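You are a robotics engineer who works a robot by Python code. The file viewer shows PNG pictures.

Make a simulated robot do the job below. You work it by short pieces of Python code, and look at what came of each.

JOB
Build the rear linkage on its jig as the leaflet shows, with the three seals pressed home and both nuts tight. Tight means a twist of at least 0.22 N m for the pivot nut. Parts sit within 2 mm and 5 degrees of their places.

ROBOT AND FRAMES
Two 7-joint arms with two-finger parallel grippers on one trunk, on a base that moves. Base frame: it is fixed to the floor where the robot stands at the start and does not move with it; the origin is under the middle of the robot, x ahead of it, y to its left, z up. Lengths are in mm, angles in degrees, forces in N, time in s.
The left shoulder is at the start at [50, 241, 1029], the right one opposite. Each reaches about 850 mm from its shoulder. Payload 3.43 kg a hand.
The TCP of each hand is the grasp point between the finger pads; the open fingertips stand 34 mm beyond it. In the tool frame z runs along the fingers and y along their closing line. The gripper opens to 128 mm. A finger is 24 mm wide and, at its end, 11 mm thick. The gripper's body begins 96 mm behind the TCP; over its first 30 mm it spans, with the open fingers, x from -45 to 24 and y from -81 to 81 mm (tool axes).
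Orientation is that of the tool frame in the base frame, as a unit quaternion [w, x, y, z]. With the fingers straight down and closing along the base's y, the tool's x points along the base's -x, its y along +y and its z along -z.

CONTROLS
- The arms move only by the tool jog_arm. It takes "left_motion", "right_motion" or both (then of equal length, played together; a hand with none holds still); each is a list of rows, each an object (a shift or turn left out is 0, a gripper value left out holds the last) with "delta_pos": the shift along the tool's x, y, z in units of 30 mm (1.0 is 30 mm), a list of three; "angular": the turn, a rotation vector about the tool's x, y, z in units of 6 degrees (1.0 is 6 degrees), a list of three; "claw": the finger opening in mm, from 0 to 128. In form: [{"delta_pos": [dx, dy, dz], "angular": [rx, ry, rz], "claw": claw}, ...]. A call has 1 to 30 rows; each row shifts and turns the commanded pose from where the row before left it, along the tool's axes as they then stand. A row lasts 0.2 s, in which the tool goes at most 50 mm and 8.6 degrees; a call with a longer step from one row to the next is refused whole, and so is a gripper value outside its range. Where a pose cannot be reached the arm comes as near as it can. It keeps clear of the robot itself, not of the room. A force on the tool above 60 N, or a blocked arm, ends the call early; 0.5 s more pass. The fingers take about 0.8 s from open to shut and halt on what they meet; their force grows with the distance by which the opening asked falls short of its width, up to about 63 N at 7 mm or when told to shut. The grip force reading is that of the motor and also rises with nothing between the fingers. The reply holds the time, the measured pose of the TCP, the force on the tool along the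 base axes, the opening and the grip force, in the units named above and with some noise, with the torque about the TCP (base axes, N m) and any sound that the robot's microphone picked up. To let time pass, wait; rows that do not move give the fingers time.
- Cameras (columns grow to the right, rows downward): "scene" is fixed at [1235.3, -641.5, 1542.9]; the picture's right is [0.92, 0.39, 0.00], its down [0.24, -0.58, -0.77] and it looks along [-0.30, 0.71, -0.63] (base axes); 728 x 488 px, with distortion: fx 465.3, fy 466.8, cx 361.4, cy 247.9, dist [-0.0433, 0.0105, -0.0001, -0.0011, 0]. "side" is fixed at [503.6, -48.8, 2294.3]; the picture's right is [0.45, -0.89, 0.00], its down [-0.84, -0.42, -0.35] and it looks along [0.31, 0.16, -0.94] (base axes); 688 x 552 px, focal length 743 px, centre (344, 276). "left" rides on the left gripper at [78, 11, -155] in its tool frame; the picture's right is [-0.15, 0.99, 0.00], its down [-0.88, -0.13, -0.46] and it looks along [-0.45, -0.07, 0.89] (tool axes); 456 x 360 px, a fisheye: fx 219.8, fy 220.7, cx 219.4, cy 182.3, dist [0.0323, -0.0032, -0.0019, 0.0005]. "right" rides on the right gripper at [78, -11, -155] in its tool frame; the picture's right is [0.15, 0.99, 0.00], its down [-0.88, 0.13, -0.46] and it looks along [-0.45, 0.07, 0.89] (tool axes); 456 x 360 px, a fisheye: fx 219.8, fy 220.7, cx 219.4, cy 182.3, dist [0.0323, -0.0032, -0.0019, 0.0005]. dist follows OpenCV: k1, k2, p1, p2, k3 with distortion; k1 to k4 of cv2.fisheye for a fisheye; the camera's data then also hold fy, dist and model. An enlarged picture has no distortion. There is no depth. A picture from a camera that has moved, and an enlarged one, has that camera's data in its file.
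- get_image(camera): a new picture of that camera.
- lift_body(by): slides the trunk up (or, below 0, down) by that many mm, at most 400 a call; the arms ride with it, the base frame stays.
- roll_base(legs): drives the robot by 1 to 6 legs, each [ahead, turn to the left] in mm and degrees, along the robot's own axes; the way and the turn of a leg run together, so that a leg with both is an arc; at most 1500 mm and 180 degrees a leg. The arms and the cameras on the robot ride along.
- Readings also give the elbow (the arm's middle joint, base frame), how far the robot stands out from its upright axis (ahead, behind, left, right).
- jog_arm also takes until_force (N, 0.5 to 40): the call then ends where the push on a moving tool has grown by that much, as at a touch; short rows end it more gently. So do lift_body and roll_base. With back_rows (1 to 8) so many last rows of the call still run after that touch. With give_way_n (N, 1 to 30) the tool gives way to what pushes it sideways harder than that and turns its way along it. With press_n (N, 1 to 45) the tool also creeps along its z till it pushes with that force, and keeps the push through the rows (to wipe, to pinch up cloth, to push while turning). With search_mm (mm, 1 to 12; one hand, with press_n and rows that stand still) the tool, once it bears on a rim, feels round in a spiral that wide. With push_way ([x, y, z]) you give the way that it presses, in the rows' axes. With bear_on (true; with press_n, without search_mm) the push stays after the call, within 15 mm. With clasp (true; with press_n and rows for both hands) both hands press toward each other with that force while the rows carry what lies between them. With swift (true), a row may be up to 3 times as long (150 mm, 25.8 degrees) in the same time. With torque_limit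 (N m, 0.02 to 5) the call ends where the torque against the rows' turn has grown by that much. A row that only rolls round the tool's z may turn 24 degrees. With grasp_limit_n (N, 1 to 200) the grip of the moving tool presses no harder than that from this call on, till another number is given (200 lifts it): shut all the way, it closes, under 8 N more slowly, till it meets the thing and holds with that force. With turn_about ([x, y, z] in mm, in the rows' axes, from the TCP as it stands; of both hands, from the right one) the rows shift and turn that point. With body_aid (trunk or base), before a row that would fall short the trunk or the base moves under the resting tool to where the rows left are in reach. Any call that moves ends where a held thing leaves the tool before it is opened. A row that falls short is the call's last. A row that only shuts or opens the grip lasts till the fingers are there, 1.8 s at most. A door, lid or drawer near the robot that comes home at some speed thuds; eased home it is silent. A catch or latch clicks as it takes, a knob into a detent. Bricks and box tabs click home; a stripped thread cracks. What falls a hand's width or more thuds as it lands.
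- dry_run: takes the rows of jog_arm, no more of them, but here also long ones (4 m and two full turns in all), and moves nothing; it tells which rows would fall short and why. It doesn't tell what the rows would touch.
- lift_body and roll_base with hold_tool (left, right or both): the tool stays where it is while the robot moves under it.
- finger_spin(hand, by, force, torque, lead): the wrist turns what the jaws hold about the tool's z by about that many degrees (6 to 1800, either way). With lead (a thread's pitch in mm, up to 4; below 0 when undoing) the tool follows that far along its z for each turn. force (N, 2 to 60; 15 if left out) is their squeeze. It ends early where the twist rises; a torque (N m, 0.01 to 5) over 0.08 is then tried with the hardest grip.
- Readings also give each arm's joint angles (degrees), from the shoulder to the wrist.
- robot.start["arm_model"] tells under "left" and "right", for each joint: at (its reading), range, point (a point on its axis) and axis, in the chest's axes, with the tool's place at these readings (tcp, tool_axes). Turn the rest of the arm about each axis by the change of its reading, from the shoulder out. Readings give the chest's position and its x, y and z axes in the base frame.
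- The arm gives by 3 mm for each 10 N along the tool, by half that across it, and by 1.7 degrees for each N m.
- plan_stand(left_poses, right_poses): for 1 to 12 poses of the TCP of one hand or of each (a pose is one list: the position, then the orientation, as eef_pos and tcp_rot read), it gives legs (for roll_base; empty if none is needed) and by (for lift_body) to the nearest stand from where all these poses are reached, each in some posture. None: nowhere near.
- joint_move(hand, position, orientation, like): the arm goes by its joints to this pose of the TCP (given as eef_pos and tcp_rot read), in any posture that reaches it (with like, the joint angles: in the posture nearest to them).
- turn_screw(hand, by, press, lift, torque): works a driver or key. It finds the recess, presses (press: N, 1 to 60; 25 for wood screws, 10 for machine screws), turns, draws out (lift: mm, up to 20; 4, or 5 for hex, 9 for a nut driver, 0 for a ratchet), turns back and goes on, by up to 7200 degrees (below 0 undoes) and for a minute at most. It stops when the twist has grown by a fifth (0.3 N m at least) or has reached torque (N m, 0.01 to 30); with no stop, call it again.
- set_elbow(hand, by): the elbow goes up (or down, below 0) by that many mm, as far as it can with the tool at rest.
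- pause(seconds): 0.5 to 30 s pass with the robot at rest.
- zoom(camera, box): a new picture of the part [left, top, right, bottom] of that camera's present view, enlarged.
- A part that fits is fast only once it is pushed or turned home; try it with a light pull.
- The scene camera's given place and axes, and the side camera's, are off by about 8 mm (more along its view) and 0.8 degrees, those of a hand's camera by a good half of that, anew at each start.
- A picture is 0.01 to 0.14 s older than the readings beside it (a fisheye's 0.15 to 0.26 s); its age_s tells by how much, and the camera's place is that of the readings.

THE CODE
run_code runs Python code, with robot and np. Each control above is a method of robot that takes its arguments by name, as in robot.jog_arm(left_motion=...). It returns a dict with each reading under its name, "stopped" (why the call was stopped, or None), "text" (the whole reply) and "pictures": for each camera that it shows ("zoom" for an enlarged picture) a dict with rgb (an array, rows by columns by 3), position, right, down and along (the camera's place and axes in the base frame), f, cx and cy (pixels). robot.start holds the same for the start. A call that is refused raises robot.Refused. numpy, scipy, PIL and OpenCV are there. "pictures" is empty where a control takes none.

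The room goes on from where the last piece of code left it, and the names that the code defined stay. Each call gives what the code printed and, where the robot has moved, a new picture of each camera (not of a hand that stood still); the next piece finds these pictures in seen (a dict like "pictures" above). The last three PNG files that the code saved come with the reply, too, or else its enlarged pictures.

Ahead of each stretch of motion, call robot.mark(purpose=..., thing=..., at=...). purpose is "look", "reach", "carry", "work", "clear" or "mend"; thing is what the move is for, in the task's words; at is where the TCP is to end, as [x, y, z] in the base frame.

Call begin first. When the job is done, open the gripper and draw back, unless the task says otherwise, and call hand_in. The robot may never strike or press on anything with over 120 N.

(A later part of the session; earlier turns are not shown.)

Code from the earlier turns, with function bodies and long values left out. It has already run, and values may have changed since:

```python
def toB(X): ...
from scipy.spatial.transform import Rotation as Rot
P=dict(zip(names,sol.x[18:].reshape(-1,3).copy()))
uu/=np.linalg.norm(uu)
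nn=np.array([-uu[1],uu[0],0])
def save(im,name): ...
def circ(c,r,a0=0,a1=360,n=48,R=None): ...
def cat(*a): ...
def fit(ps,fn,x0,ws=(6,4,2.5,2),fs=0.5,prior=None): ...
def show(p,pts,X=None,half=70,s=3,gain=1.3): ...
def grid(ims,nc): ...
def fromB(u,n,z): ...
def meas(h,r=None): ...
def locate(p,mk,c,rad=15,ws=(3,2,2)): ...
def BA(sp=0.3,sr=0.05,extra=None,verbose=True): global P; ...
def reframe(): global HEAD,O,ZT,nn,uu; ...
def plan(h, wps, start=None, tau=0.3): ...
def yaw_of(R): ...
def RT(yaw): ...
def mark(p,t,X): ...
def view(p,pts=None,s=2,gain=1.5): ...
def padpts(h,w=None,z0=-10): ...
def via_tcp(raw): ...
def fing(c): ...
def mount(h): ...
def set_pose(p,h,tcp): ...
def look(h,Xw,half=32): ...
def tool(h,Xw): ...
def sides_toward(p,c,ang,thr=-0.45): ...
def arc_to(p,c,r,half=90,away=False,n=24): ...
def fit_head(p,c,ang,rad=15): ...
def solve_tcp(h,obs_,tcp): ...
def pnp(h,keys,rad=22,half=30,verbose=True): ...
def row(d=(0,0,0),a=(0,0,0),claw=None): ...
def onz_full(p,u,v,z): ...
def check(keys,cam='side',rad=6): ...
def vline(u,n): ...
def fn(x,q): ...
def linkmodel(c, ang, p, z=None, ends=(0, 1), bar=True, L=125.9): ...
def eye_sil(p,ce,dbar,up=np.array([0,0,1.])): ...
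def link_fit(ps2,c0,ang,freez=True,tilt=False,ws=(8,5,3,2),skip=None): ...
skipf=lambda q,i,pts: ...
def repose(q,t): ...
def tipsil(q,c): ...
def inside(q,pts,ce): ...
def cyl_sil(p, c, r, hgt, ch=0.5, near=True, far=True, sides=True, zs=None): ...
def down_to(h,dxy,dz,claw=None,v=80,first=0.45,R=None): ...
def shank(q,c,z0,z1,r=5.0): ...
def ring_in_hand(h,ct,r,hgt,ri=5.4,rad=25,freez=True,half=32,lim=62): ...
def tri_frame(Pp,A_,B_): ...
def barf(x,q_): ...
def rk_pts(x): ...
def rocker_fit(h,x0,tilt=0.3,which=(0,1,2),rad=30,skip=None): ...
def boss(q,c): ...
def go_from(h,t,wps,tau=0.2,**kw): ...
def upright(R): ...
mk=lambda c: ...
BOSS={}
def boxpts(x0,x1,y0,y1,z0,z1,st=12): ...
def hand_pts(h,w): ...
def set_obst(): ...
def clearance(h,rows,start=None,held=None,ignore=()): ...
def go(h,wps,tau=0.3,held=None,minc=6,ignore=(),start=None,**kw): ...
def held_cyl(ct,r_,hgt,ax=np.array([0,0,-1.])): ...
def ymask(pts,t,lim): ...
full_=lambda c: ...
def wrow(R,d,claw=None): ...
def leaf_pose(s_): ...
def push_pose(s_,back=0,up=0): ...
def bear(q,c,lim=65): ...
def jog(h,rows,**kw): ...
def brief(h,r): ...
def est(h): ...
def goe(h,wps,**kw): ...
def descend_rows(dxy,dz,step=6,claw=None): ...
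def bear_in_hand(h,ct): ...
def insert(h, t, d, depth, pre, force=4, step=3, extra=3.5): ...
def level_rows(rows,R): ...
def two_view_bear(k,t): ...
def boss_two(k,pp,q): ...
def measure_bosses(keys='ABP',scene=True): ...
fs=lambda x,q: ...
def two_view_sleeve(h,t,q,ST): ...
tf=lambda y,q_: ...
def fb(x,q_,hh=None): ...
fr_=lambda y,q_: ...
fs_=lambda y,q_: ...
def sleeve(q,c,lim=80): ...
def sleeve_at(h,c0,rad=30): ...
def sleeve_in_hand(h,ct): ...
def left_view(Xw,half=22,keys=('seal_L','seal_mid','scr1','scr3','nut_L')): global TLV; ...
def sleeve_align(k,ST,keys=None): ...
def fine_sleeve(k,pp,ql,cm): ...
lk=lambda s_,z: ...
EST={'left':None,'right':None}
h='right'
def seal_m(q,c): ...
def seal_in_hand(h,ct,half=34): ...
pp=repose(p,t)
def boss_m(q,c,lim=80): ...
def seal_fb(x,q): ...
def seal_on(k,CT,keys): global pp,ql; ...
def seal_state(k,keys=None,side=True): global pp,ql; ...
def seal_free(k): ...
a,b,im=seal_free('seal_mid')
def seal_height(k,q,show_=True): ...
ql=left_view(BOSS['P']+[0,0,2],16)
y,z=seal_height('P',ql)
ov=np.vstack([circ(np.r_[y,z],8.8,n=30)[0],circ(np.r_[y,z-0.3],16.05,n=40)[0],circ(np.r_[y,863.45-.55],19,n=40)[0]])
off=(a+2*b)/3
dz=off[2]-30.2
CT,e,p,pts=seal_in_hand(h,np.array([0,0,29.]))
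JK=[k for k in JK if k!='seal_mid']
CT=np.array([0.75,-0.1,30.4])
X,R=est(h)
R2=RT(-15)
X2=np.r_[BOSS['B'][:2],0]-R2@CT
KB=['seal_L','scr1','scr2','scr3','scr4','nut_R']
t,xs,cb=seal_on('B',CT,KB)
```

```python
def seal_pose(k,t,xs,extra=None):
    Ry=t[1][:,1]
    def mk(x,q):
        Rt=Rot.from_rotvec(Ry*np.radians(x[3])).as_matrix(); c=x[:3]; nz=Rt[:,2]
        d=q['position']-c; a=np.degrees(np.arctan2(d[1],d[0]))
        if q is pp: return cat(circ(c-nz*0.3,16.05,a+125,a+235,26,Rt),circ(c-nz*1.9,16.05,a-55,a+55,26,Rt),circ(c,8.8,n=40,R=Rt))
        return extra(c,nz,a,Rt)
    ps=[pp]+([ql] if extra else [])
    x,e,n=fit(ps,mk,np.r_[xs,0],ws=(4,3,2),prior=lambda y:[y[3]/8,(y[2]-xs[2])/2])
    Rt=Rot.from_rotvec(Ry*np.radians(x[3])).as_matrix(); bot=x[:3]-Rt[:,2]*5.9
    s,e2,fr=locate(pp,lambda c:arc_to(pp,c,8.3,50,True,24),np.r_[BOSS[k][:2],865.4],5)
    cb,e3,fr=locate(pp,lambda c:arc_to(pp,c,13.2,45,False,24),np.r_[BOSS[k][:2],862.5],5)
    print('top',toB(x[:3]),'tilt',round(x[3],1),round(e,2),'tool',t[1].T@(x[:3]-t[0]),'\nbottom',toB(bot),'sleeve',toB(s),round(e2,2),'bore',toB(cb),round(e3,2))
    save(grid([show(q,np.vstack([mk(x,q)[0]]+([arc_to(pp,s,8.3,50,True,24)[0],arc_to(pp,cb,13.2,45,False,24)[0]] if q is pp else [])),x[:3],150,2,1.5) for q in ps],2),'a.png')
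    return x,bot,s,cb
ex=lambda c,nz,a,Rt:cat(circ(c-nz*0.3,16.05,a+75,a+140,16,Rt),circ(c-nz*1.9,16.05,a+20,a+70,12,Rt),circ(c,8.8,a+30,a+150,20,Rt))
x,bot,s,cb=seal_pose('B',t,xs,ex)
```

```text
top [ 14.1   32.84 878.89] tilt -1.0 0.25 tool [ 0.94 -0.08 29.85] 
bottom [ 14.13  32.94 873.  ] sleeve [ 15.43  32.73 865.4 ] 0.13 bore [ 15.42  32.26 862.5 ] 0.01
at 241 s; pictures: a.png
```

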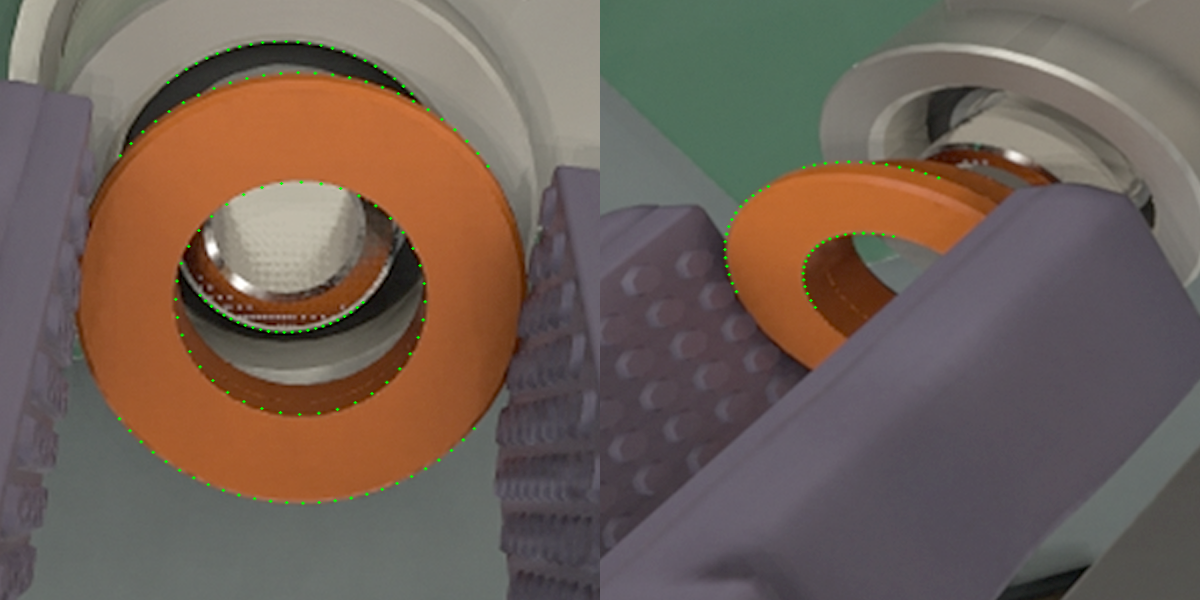

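```python
d=uu*1.3+nn*(-0.5); EST[h]=t; R=t[1]; z0=meas(h)[0][2]
rows=[wrow(R,d+[0,0,-2]),wrow(R,[0,0,-3]),wrow(R,[0,0,-2])]+[wrow(R,[0,0,-1.3])]*6
r=jog(h,rows,until_force=5); print('down',z0-meas(h)[0][2])
CT=np.array([0.94,-0.08,29.85]); t,xs,cb=seal_on('B',CT,KB)
```

```text
t 242.1 right B [ 15.88  31.99 904.1 ] yaw -14.8 z [0.43 0.21] F [0.9, 0.7, 0.1] T [-0.02, 0.02, -0.03] w 30.6 g 29.8 q [ 106    8 -102   89  -74   81  -83] STOP
  > stopped in row 4 (
down 4.600000000000023
pnp 6 [895.94  65.11 902.47] d [-0.56 -0.79 -1.63 -0.04 -0.12 -0.05] sd [0.22 0.21 0.13 0.08 0.12 0.02] max px 1.3 z [  0.55   0.17 -57.3 ]
seal [ 16.08  30.3  872.62] 0.26 free [ 1.48 -0.16 28.62] boss seen [ 15.48  32.11 863.47] 0.04 known [ 15.02  32.65 863.47]
at 242 s; pictures: scene, right, side, a.png
```

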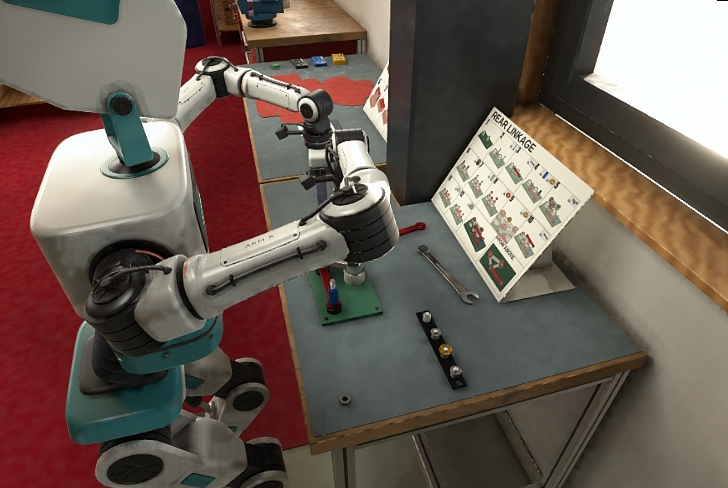

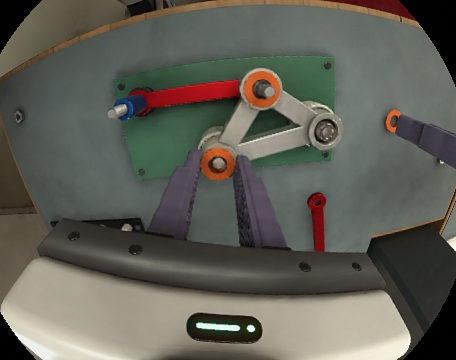

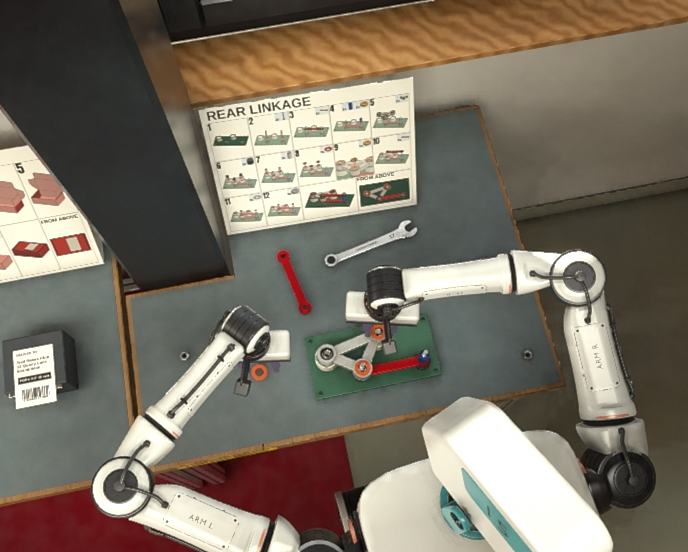

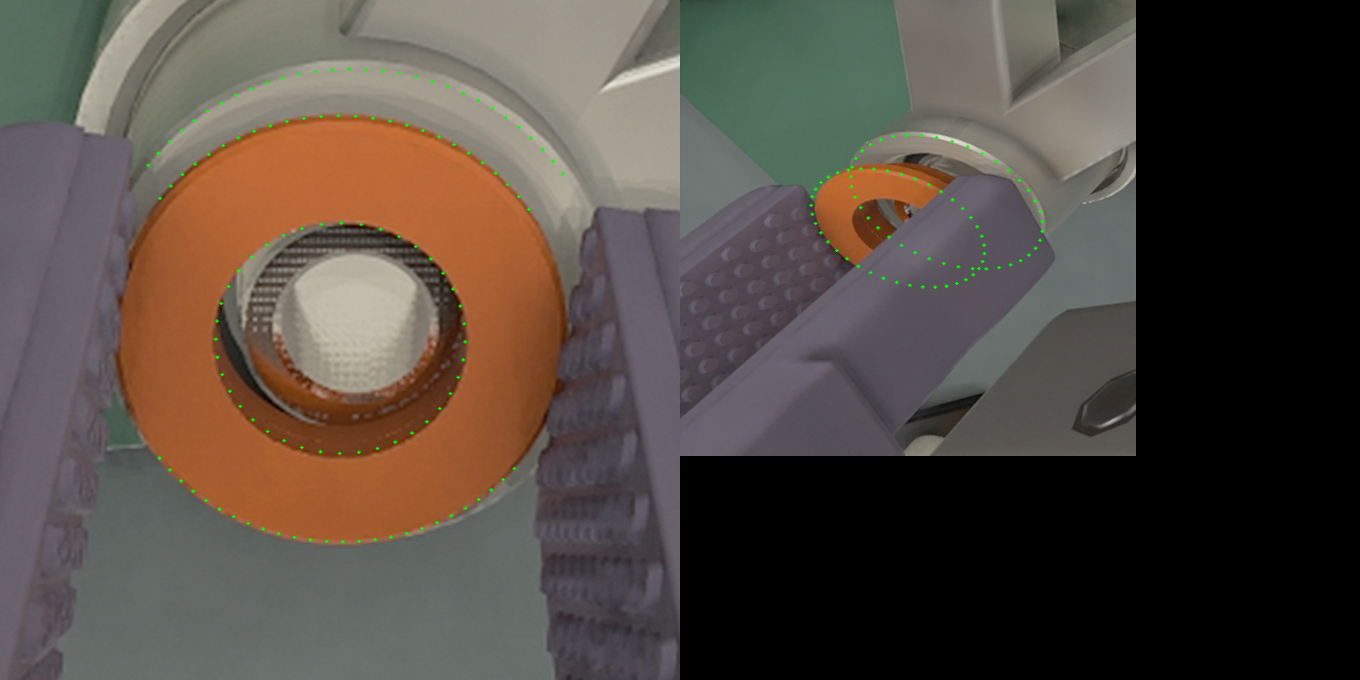

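```python
x,bot,s,cb=seal_pose('B',t,xs,ex)
s2,e2,fr=locate(pp,lambda c:arc_to(pp,c,5.9,90,False,24),np.r_[BOSS['B'][:2],865.7],5); print('sleeve inner',toB(s2),e2)
save(show(pp,np.vstack([circ(s2,5.9,n=30)[0],circ(s2-[0,0,.5],8.45,n=30)[0],circ(bot,8.8,n=30)[0]]),x[:3],100,4,1.5),'b.png')
print('offset in tool',t[1].T@(s2-bot))
```

```text
top [ 16.07  30.5  872.56] tilt -0.9 0.47 tool [ 0.87 -0.04 29.9 ] 
bottom [ 16.1   30.58 866.66] sleeve [ 15.97  31.94 865.4 ] 0.27 bore [ 14.59  31.28 862.5 ] 0.36
sleeve inner [ 15.25  32.11 865.7 ] 0.34225082892525194
offset in tool [-1.25  1.21  0.97]
at 242 s; pictures: a.png, b.png
```

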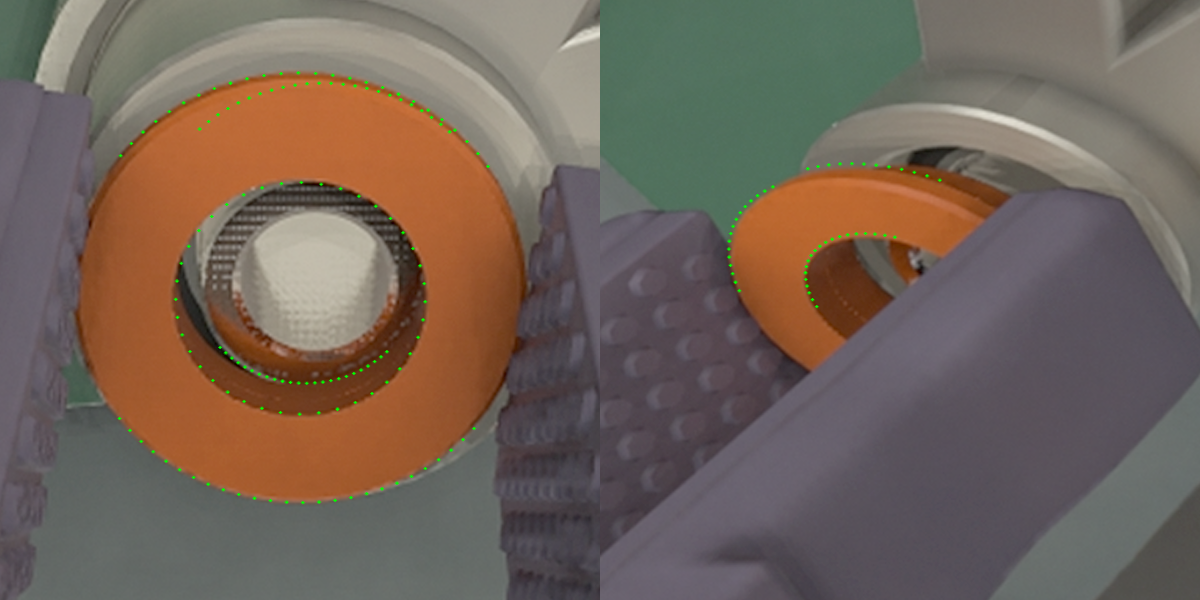

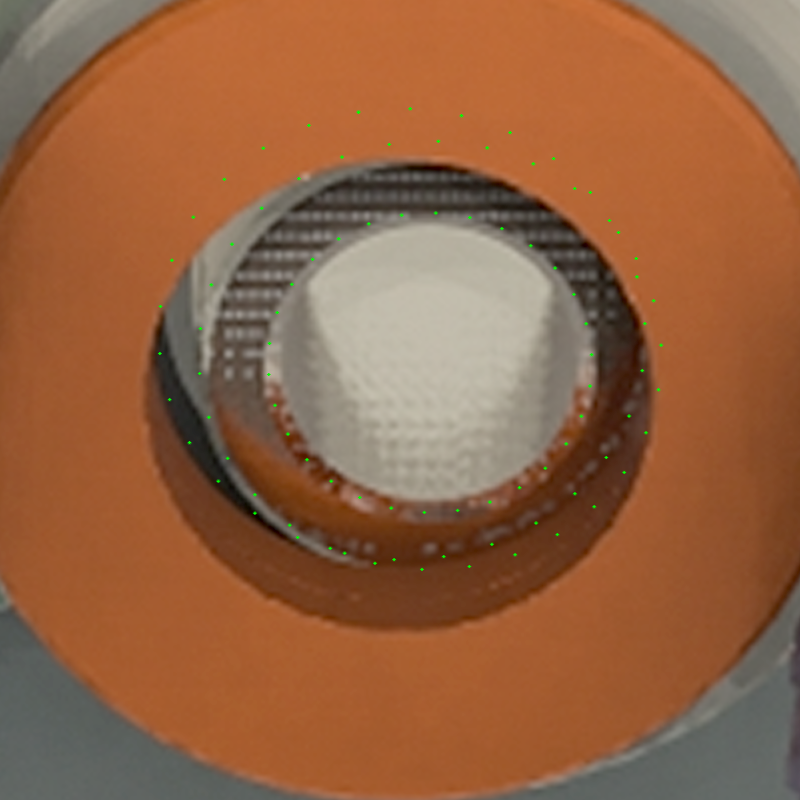

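```python
z0=meas(h)[0][2]
rows=[row((-0.9,1.2,-0.1)),row((0,0,0.5))]+[row((0,0,1.1))]*6
r=jog(h,rows,until_force=6); print('down',z0-meas(h)[0][2])
t,xs,cb=seal_on('B',CT,KB)
```

```text
t 243.8 right B [ 14.4   33.67 904.2 ] yaw -14.9 z [0.34 0.07] F [-0.1, 0.0, -0.3] T [-0.01, 0.01, -0.01] w 30.3 g 28.8 q [ 106    8 -102   89  -74   81  -83] STOP
  > stopped in row 6 (
down -0.10000000000002274
pnp 6 [895.88  66.32 901.76] d [-1.02 -1.78 -2.44  0.11 -0.12  0.09] sd [0.2  0.16 0.12 0.07 0.1  0.02] max px 0.8 z [  0.46   0.18 -57.3 ]
seal [ 15.32  31.31 871.91] 0.44 free [ 2.12 -0.37 26.92] boss seen [ 15.23  31.73 863.47] 0.5 known [ 15.02  32.65 863.47]
at 244 s; pictures: scene, side, a.png
```

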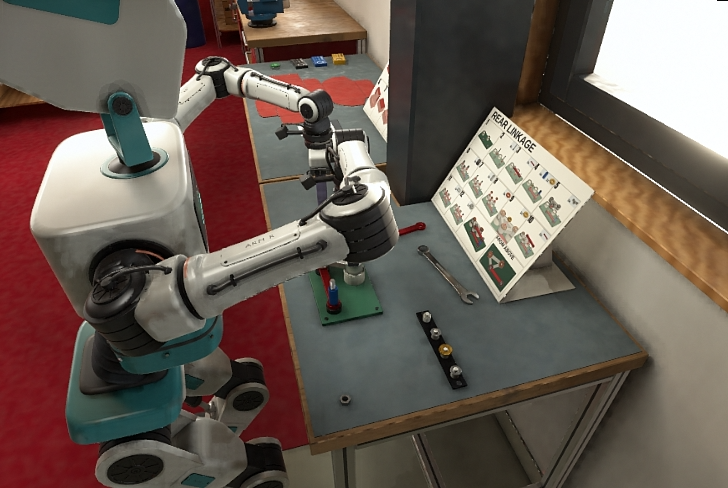

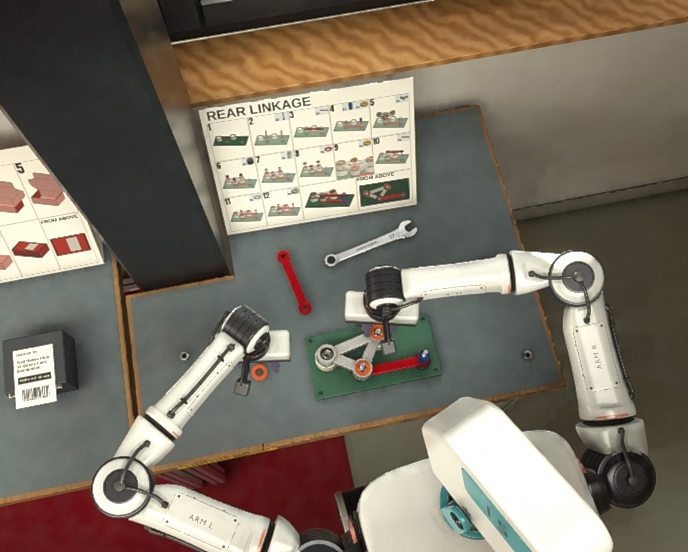

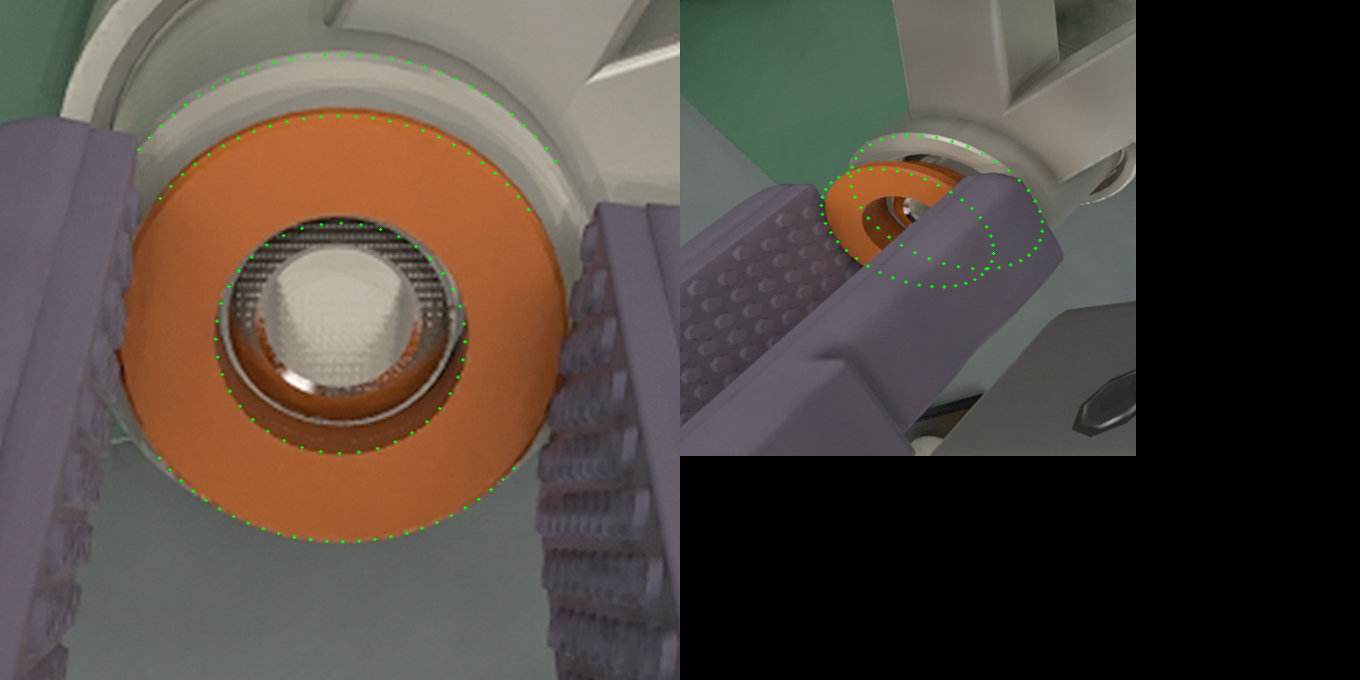

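```python
x,bot,s,cb=seal_pose('B',t,xs,ex)
s2,e2,fr=locate(pp,lambda c:circ(c,5.9,n=36),np.r_[BOSS['B'][:2],865.7],5); print('sleeve inner',toB(s2),e2)
save(show(pp,np.vstack([circ(s2,5.9,n=30)[0],circ(s2-[0,0,.5],8.45,n=30)[0]]),x[:3],100,4,1.5),'b.png')
print('offset in tool',t[1].T@(s2-bot))
```

```text
top [ 15.15  31.12 871.85] tilt -2.7 0.51 tool [ 0.89 -0.15 29.9 ] 
bottom [ 15.22  31.38 865.96] sleeve [ 15.57  32.18 865.4 ] 0.01 bore [ 14.31  31.71 862.5 ] 0.58
sleeve inner [ 15.58  32.67 865.7 ] 0.4405997301367144
offset in tool [-1.33 -0.02  0.27]
at 244 s; pictures: a.png, b.png
```

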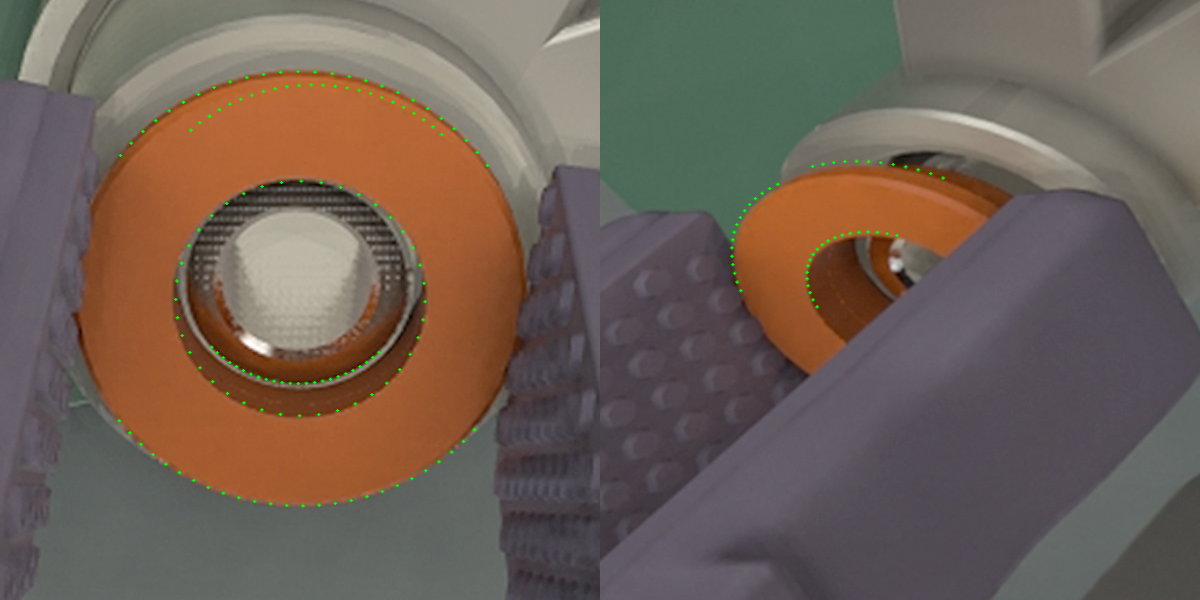

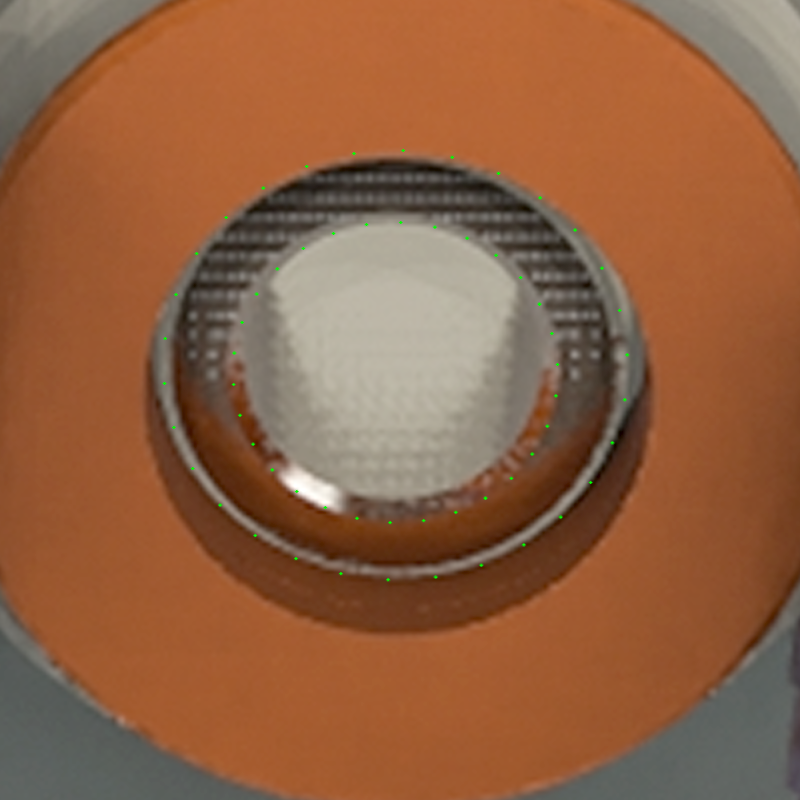

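```python
z0=meas(h)[0][2]
rows=[row((-0.7,-0.2,0.1)),row((0,0,0.6))]+[row((0,0,1.1))]*6
r=jog(h,rows,until_force=9); print('down',z0-meas(h)[0][2])
t,xs,cb=seal_on('B',CT,KB)
```

```text
t 245.7 right B [ 15.31  32.57 896.9 ] yaw -14.9 z [0.36 0.54] F [2.1, 1.4, 5.4] T [0.07, -0.05, 0.02] w 30.6 g 29.7 q [ 105    8 -102   89  -75   80  -82] 
  > heard: snap
down 7.300000000000068
pnp 6 [897.03  66.51 896.25] d [ 0.43 -0.19 -0.65 -0.42 -0.06  0.06] sd [0.15 0.1  0.09 0.05 0.08 0.02] max px 1.2 z [  0.42   0.12 -57.3 ]
seal [ 15.84  32.25 866.39] 0.38 free [ 1.05 -0.21 29.09] boss seen [ 15.56  32.29 863.47] 0.03 known [ 15.02  32.65 863.47]
at 246 s; pictures: scene, right, side, a.png
```

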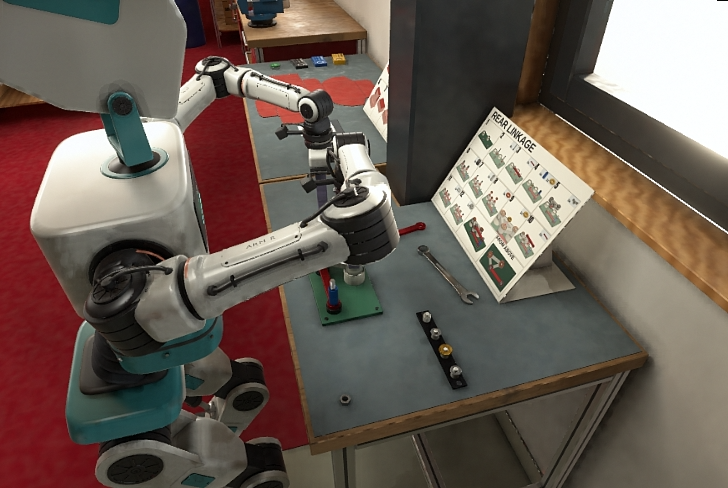

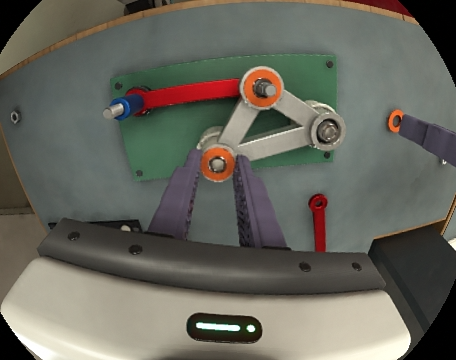

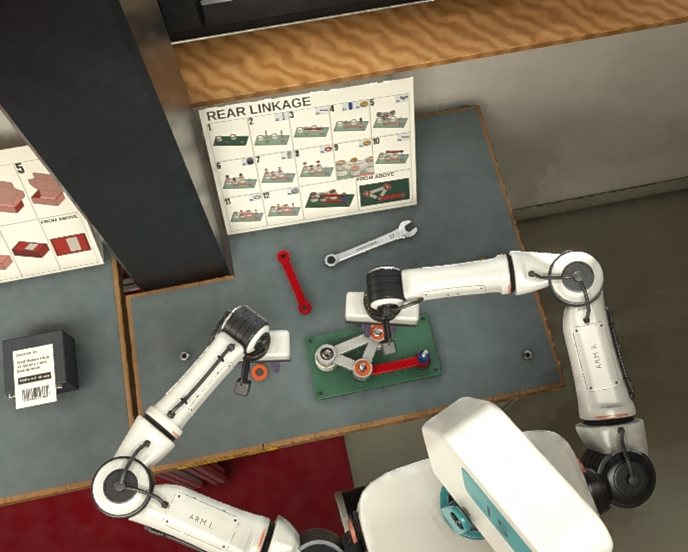

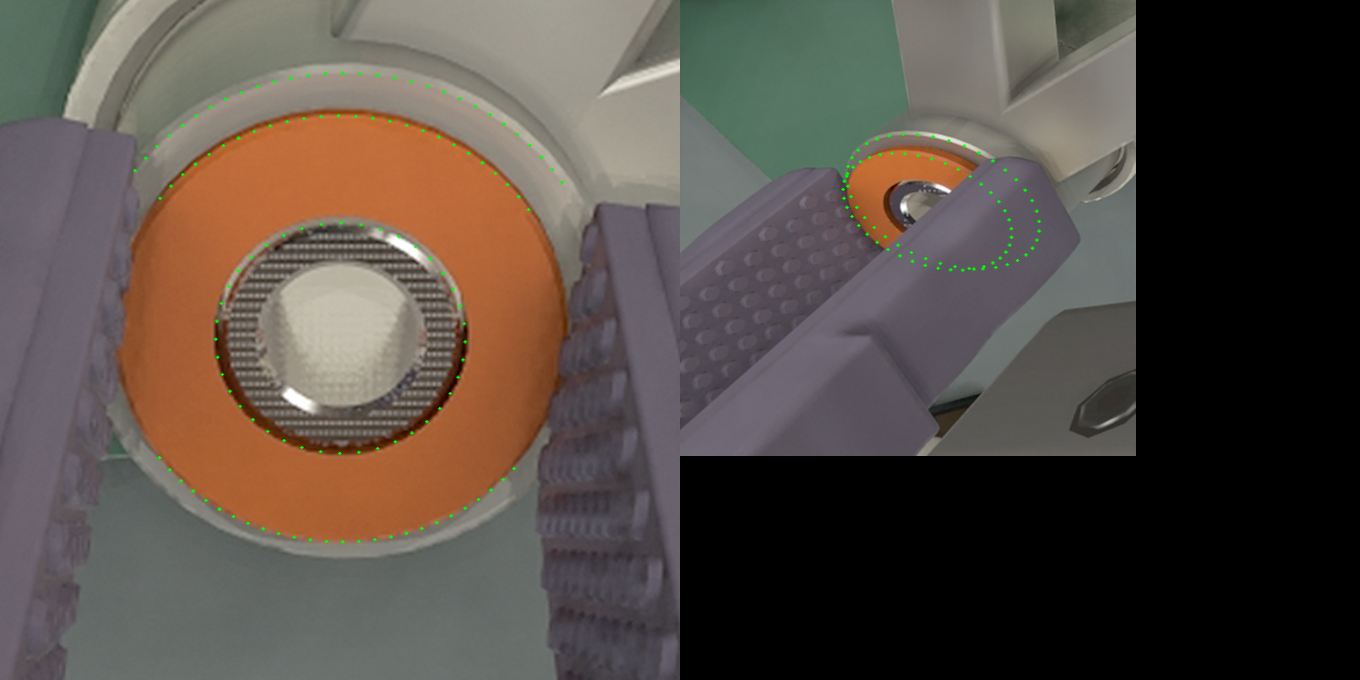

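```python
X,R=meas(h); mark('work','second orange seal',X)
r=jog(h,[row(claw=37),row((0.3,0,-5)),row((0.3,0,-3.5))]+[row(claw=20.5)],grasp_limit_n=200)
t=seal_state('B',KB); y,z=seal_height('B',ql); z0=meas(h)[0][2]
p=look(h,BOSS['B']+[0,0,2.5],30); c,e,fr=locate(p,lambda c:circ(c,8.8,n=40),meas(h)[0]+meas(h)[1]@np.array([0,0,t[0][2]-866]),10); print('centre in tool',tool(h,c),e)
```

```text
t 248.2 right B [ 15.44  32.73 903.  ] yaw -14.9 z [0.29 0.29] F [-0.2, 0.3, -0.2] T [0.01, 0.02, 0.04] w 20.5 g 0.2 q [ 106    8 -102   90  -75   81  -82] 
pnp 5 [896.47  65.8  902.06] d [-0.33 -0.9  -0.94 -0.14 -0.05  0.06] sd [0.18 0.16 0.13 0.07 0.1  0.02] max px 0.8 z [  0.34   0.15 -57.3 ]
tcp [ 15.94  31.91 902.06]
B boss [15.25 32.53] 0.12 [(0.61, np.float64(864.77), 15), (0.27, np.float64(866.01), 18), (0.5, np.float64(866.85), 14), (1.13, np.float64(867.83), 14)]
centre in tool [ 0.03  0.91 36.06] 0.2865427261987609
at 248 s; pictures: scene, right, side, a.png
```

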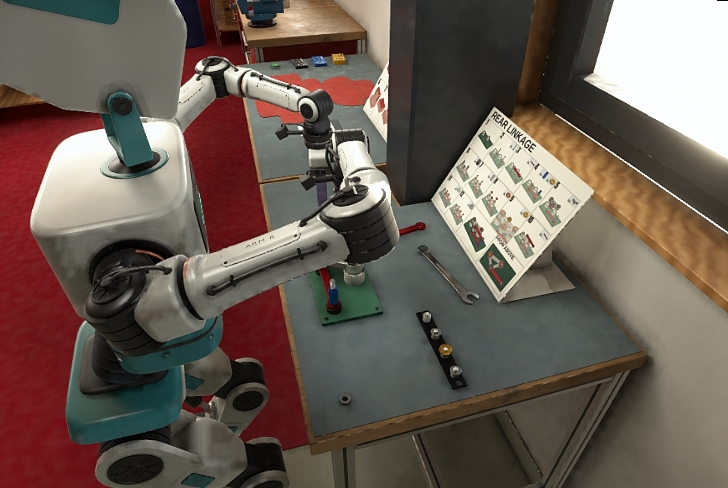

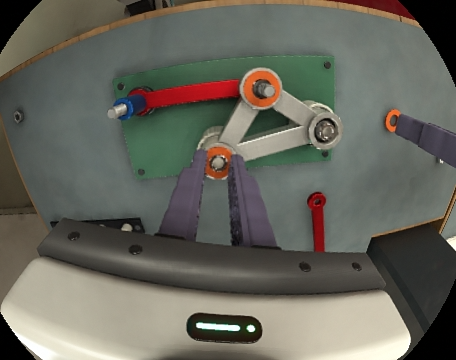

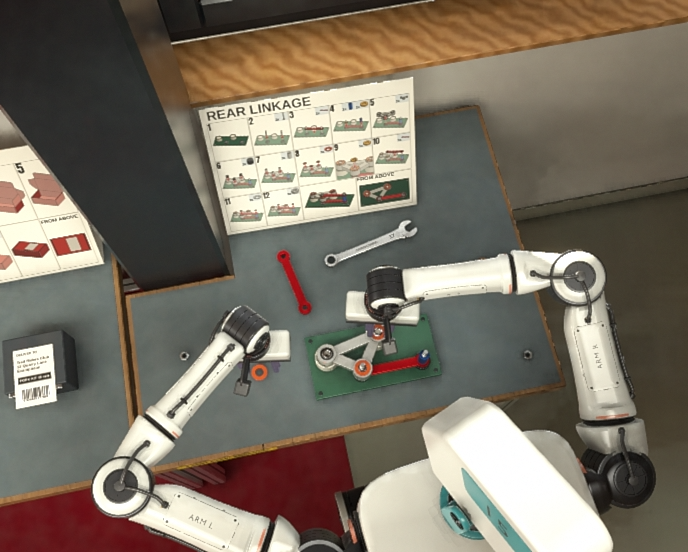

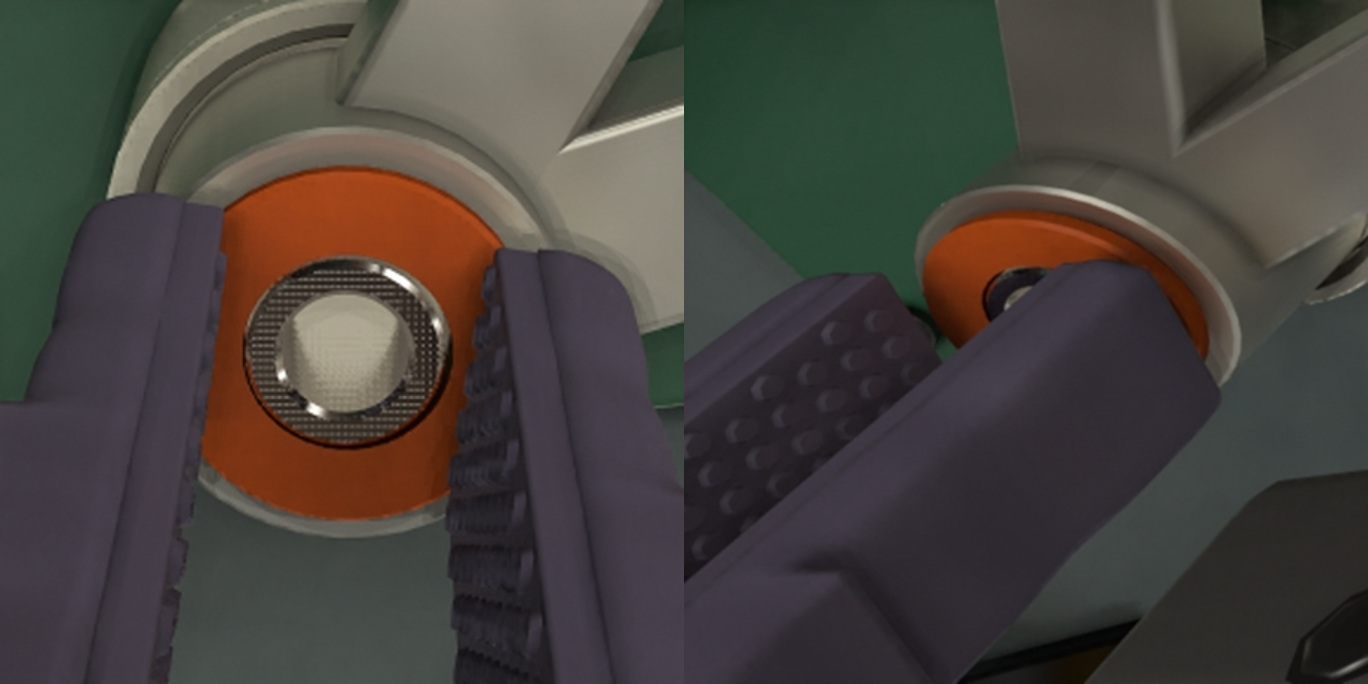

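```python
z0=meas(h)[0][2]
r=jog(h,[row((0,0.7,1.5))]+[row()]*6,press_n=30); print('down',z0-meas(h)[0][2])
X,R=meas(h); mark('clear','second orange seal',X+[0,0,35])
X2=np.r_[P['gold2'][:2],P['gold2'][2]+34+16]; print(toB(P['gold2']),toB(P['wash1']),toB(P['wash2']),{k:toB(v) for k,v in P.items() if 'peg' in k})
EST[h]=None
for yw in (-15,-30,-45,-75,-90):
    rows,c=plan(h,[dict(X=X+[0,0,45],R=R,v=120),dict(X=fromB(200,120,935),R=RT((yw*2-15)/3),v=220,claw=34),dict(X=X2+[0,0,30],R=RT(yw),v=200,claw=38),dict(X=X2,R=RT(yw),v=90)],start=(X,R))
    print(yw,clearance(h,rows,(X,R),None,()),robot.dry_run(right_motion=rows[:30])['text'][:300])
```

```text
t 249.8 right B [ 15.66  32.04 899.4 ] yaw -14.9 z [0.49 0.45] F [1.6, -6.5, 29.2] T [-0.28, 0.04, 0.01] w 20.5 g 0.0 q [ 105    8 -102   89  -75   81  -82] 
down 3.6000000000000227
[270.61 147.72 823.15] [222.28 147.77 820.29] [318.87 147.68 820.32] {}
-15 {'gold2': (13.6, 14), 'wash1': (16.1, 14), 'wash2': (16.0, 14), 'bossB': (1.8, 0)} every row is in reach
-30 {'gold2': (13.6, 14), 'wash1': (16.2, 14), 'wash2': (16.1, 14), 'bossB': (1.8, 0)} every row is in reach
-45 {'gold2': (13.6, 14), 'wash1': (19.1, 14), 'wash2': (19.0, 14), 'bossB': (1.8, 0)} every row is in reach
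-75 {'gold2': (13.6, 15), 'wash1': (28.8, 15), 'wash2': (28.7, 15), 'bossB': (1.8, 0)} every row is in reach
-90 {'gold2': (13.6, 17), 'wash1': (33.8, 17), 'wash2': (33.7, 17), 'bossB': (1.8, 0)} every row is in reach
at 250 s; pictures: scene, right, side
```

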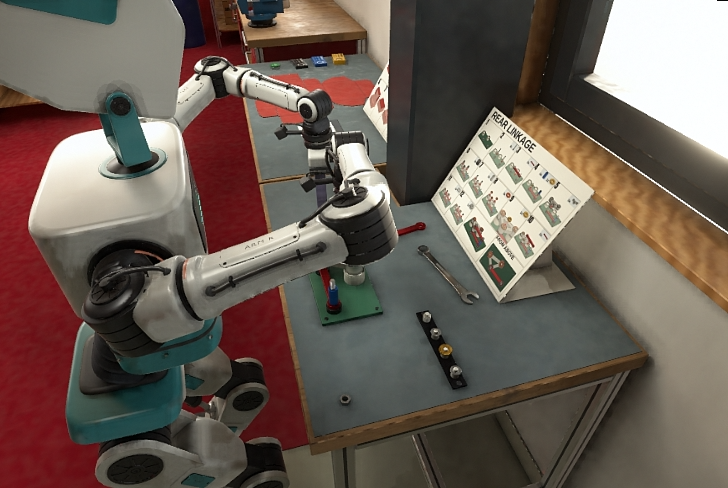

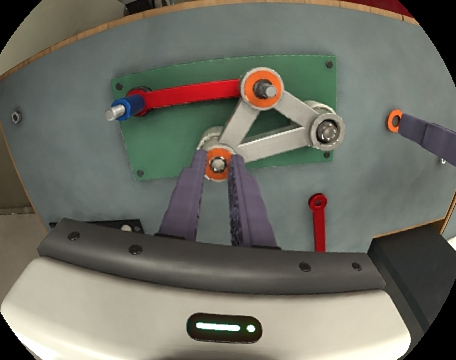

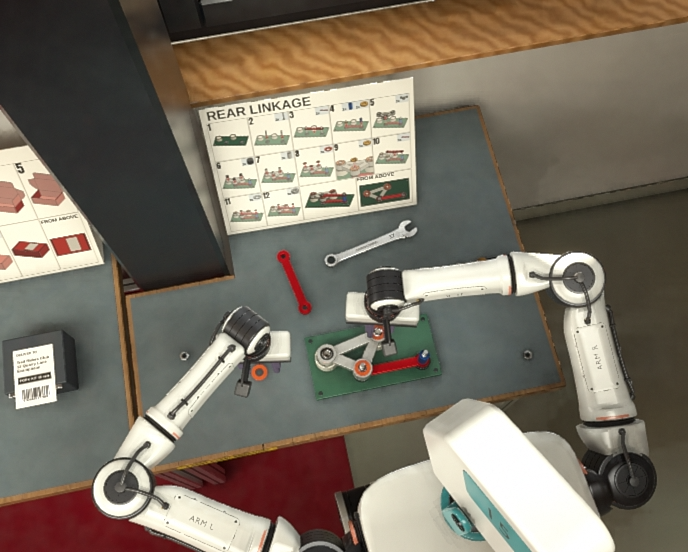

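```python
X,R=meas(h); R=RT(-14.9); EST[h]=(X-[0,0,13],R)
mark('reach','second brass washer',X2)
r=go(h,[dict(X=X+[0,0,42],R=R,v=120),dict(X=fromB(200,120,935),R=RT(-35),v=220,claw=32),dict(X=X2+[0,0,30],R=RT(-45),v=200,claw=35),dict(X=X2,R=RT(-45),v=90)],start=EST[h],ignore=('bossB',))
EST[h]=None
ims=[]
for k in 'BP':
    ql=left_view(BOSS[k]+[0,0,2],18); y,z=seal_height(k,ql); ims.append(ql['rgb'])
h='left'; a,b,im=seal_free('seal_L'); print(toB(meas(h)[0]),yaw_of(meas(h)[1]))
save(grid(ims+[im],3),'a.png')
```

```text
clear {'gold2': (13.0, 14), 'wash1': (19.3, 14), 'wash2': (19.2, 14)}
t 253.0 right B [271.01 148.87 872.2 ] yaw -44.9 z [0.13 0.22] F [-0.3, -0.7, -0.2] T [0.01, 0.02, -0.01] w 34.6 g 0.0 q [ 104   41 -109   86  -79   81  -88] 
B boss [14.93 32.48] 0.06 [(0.33, np.float64(866.01), 48), (0.26, np.float64(866.02), 48), (0.67, np.float64(867.03), 24), (0.83, np.float64(867.47), 23)]
P boss [-30.04 -32.74] 0.24 [(0.35, np.float64(866.05), 47), (0.37, np.float64(866.08), 48), (0.4, np.float64(866.12), 48), (0.65, np.float64(867.8), 28)]
fixed z [-1.51 10.41 86.39] 0.51 free [-0.76 10.42 84.02] 0.22
[-221.73   11.79  892.2 ] -9.496163956071598
at 253 s; pictures: scene, right, side, a.png
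```

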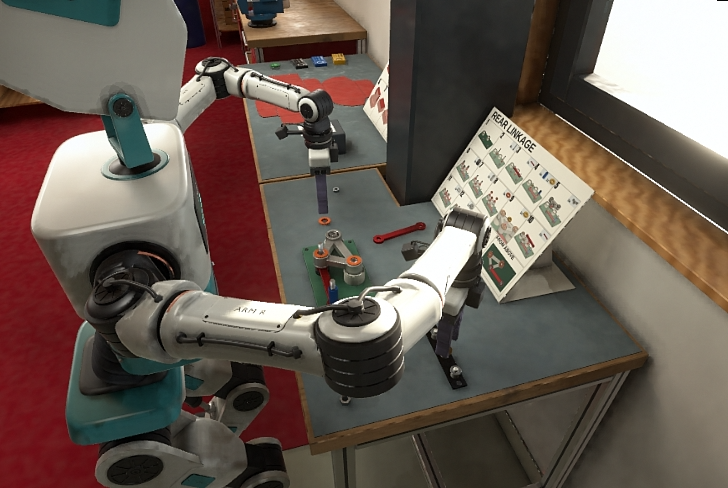

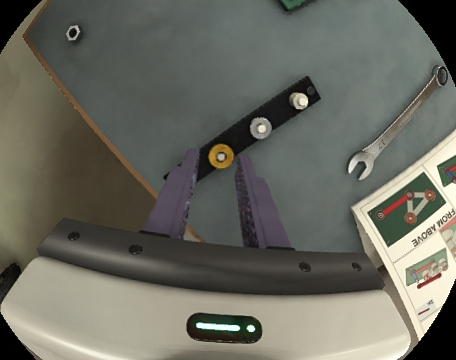

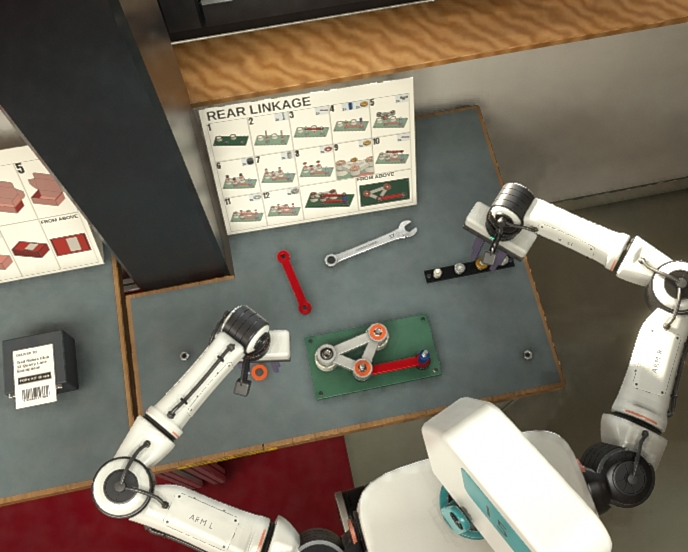

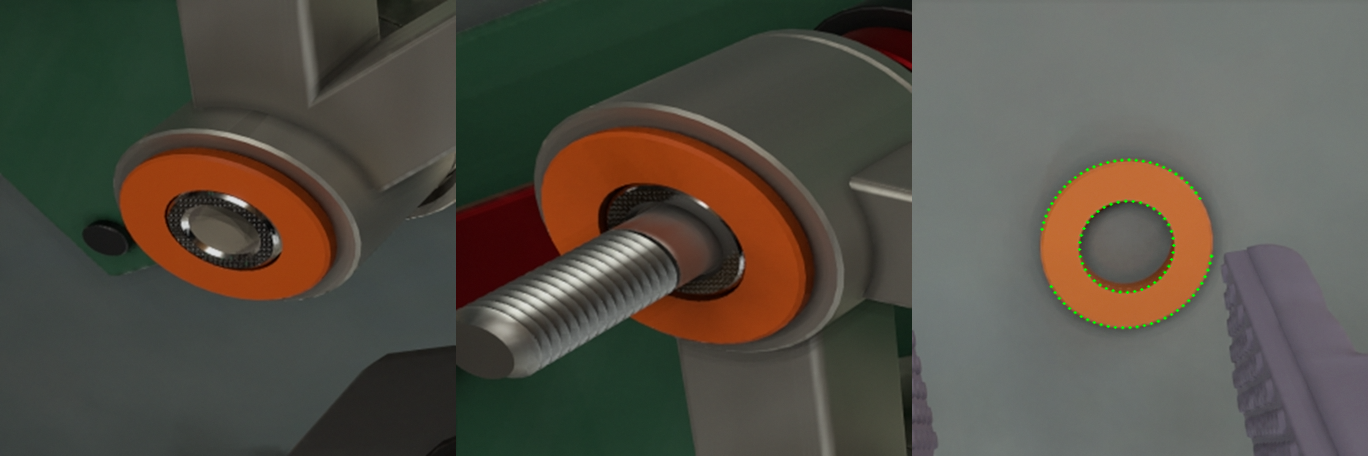

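```python
h='left'; EST[h]=None; TLV=None; X,R=meas(h)
mark('reach','third orange seal',X+R@np.array([-1,10.4,55]))
r=jog(h,[row((-0.3,3,4)),row((-0.4,4.4,11)),row((-0.3,3,14)),row((0,0,9)),row((0,0,3))])
a,b,im=seal_free('seal_L'); off=(a+2*b)/3; off[2]=b[2]+0.9; dz=off[2]-30.5; print(off,dz)
assert np.hypot(*off[:2])<5 and 8<dz<20
r=jog(h,descend_rows((off[0],off[1]),dz,claw=40)+[row(claw=0)],grasp_limit_n=30)
CT,e,p,pts=seal_in_hand(h,np.array([0,0,30.])); print(CT,e); save(grid([im,view(p,pts,1)],2),'a.png')
```

```text
t 254.3 left B [-232.4    15.41  851.1 ] yaw -9.5 z [-0.11 -0.03] F [0.3, -0.2, -0.5] T [0.02, -0.01, 0.04] w 45.8 g 0.1 q [ 100   57 -104  110   93  -83   38] 
fixed z [ 0.06 -0.57 45.27] 0.43 free [ 0.5  -0.53 44.09] 0.23
[ 0.35 -0.54 44.99] 14.48688568284799
t 256.4 left B [-231.95   13.4   837.3 ] yaw -9.5 z [-0.03  0.11] F [-0.3, 0.1, 0.5] T [0.03, 0.0, -0.03] w 30.8 g 31.1 q [  99   57 -106  110   92  -80   39] 
[-0.86 -0.13 27.8 ] 0.42850354729992635
at 256 s; pictures: scene, left, side, a.png
```

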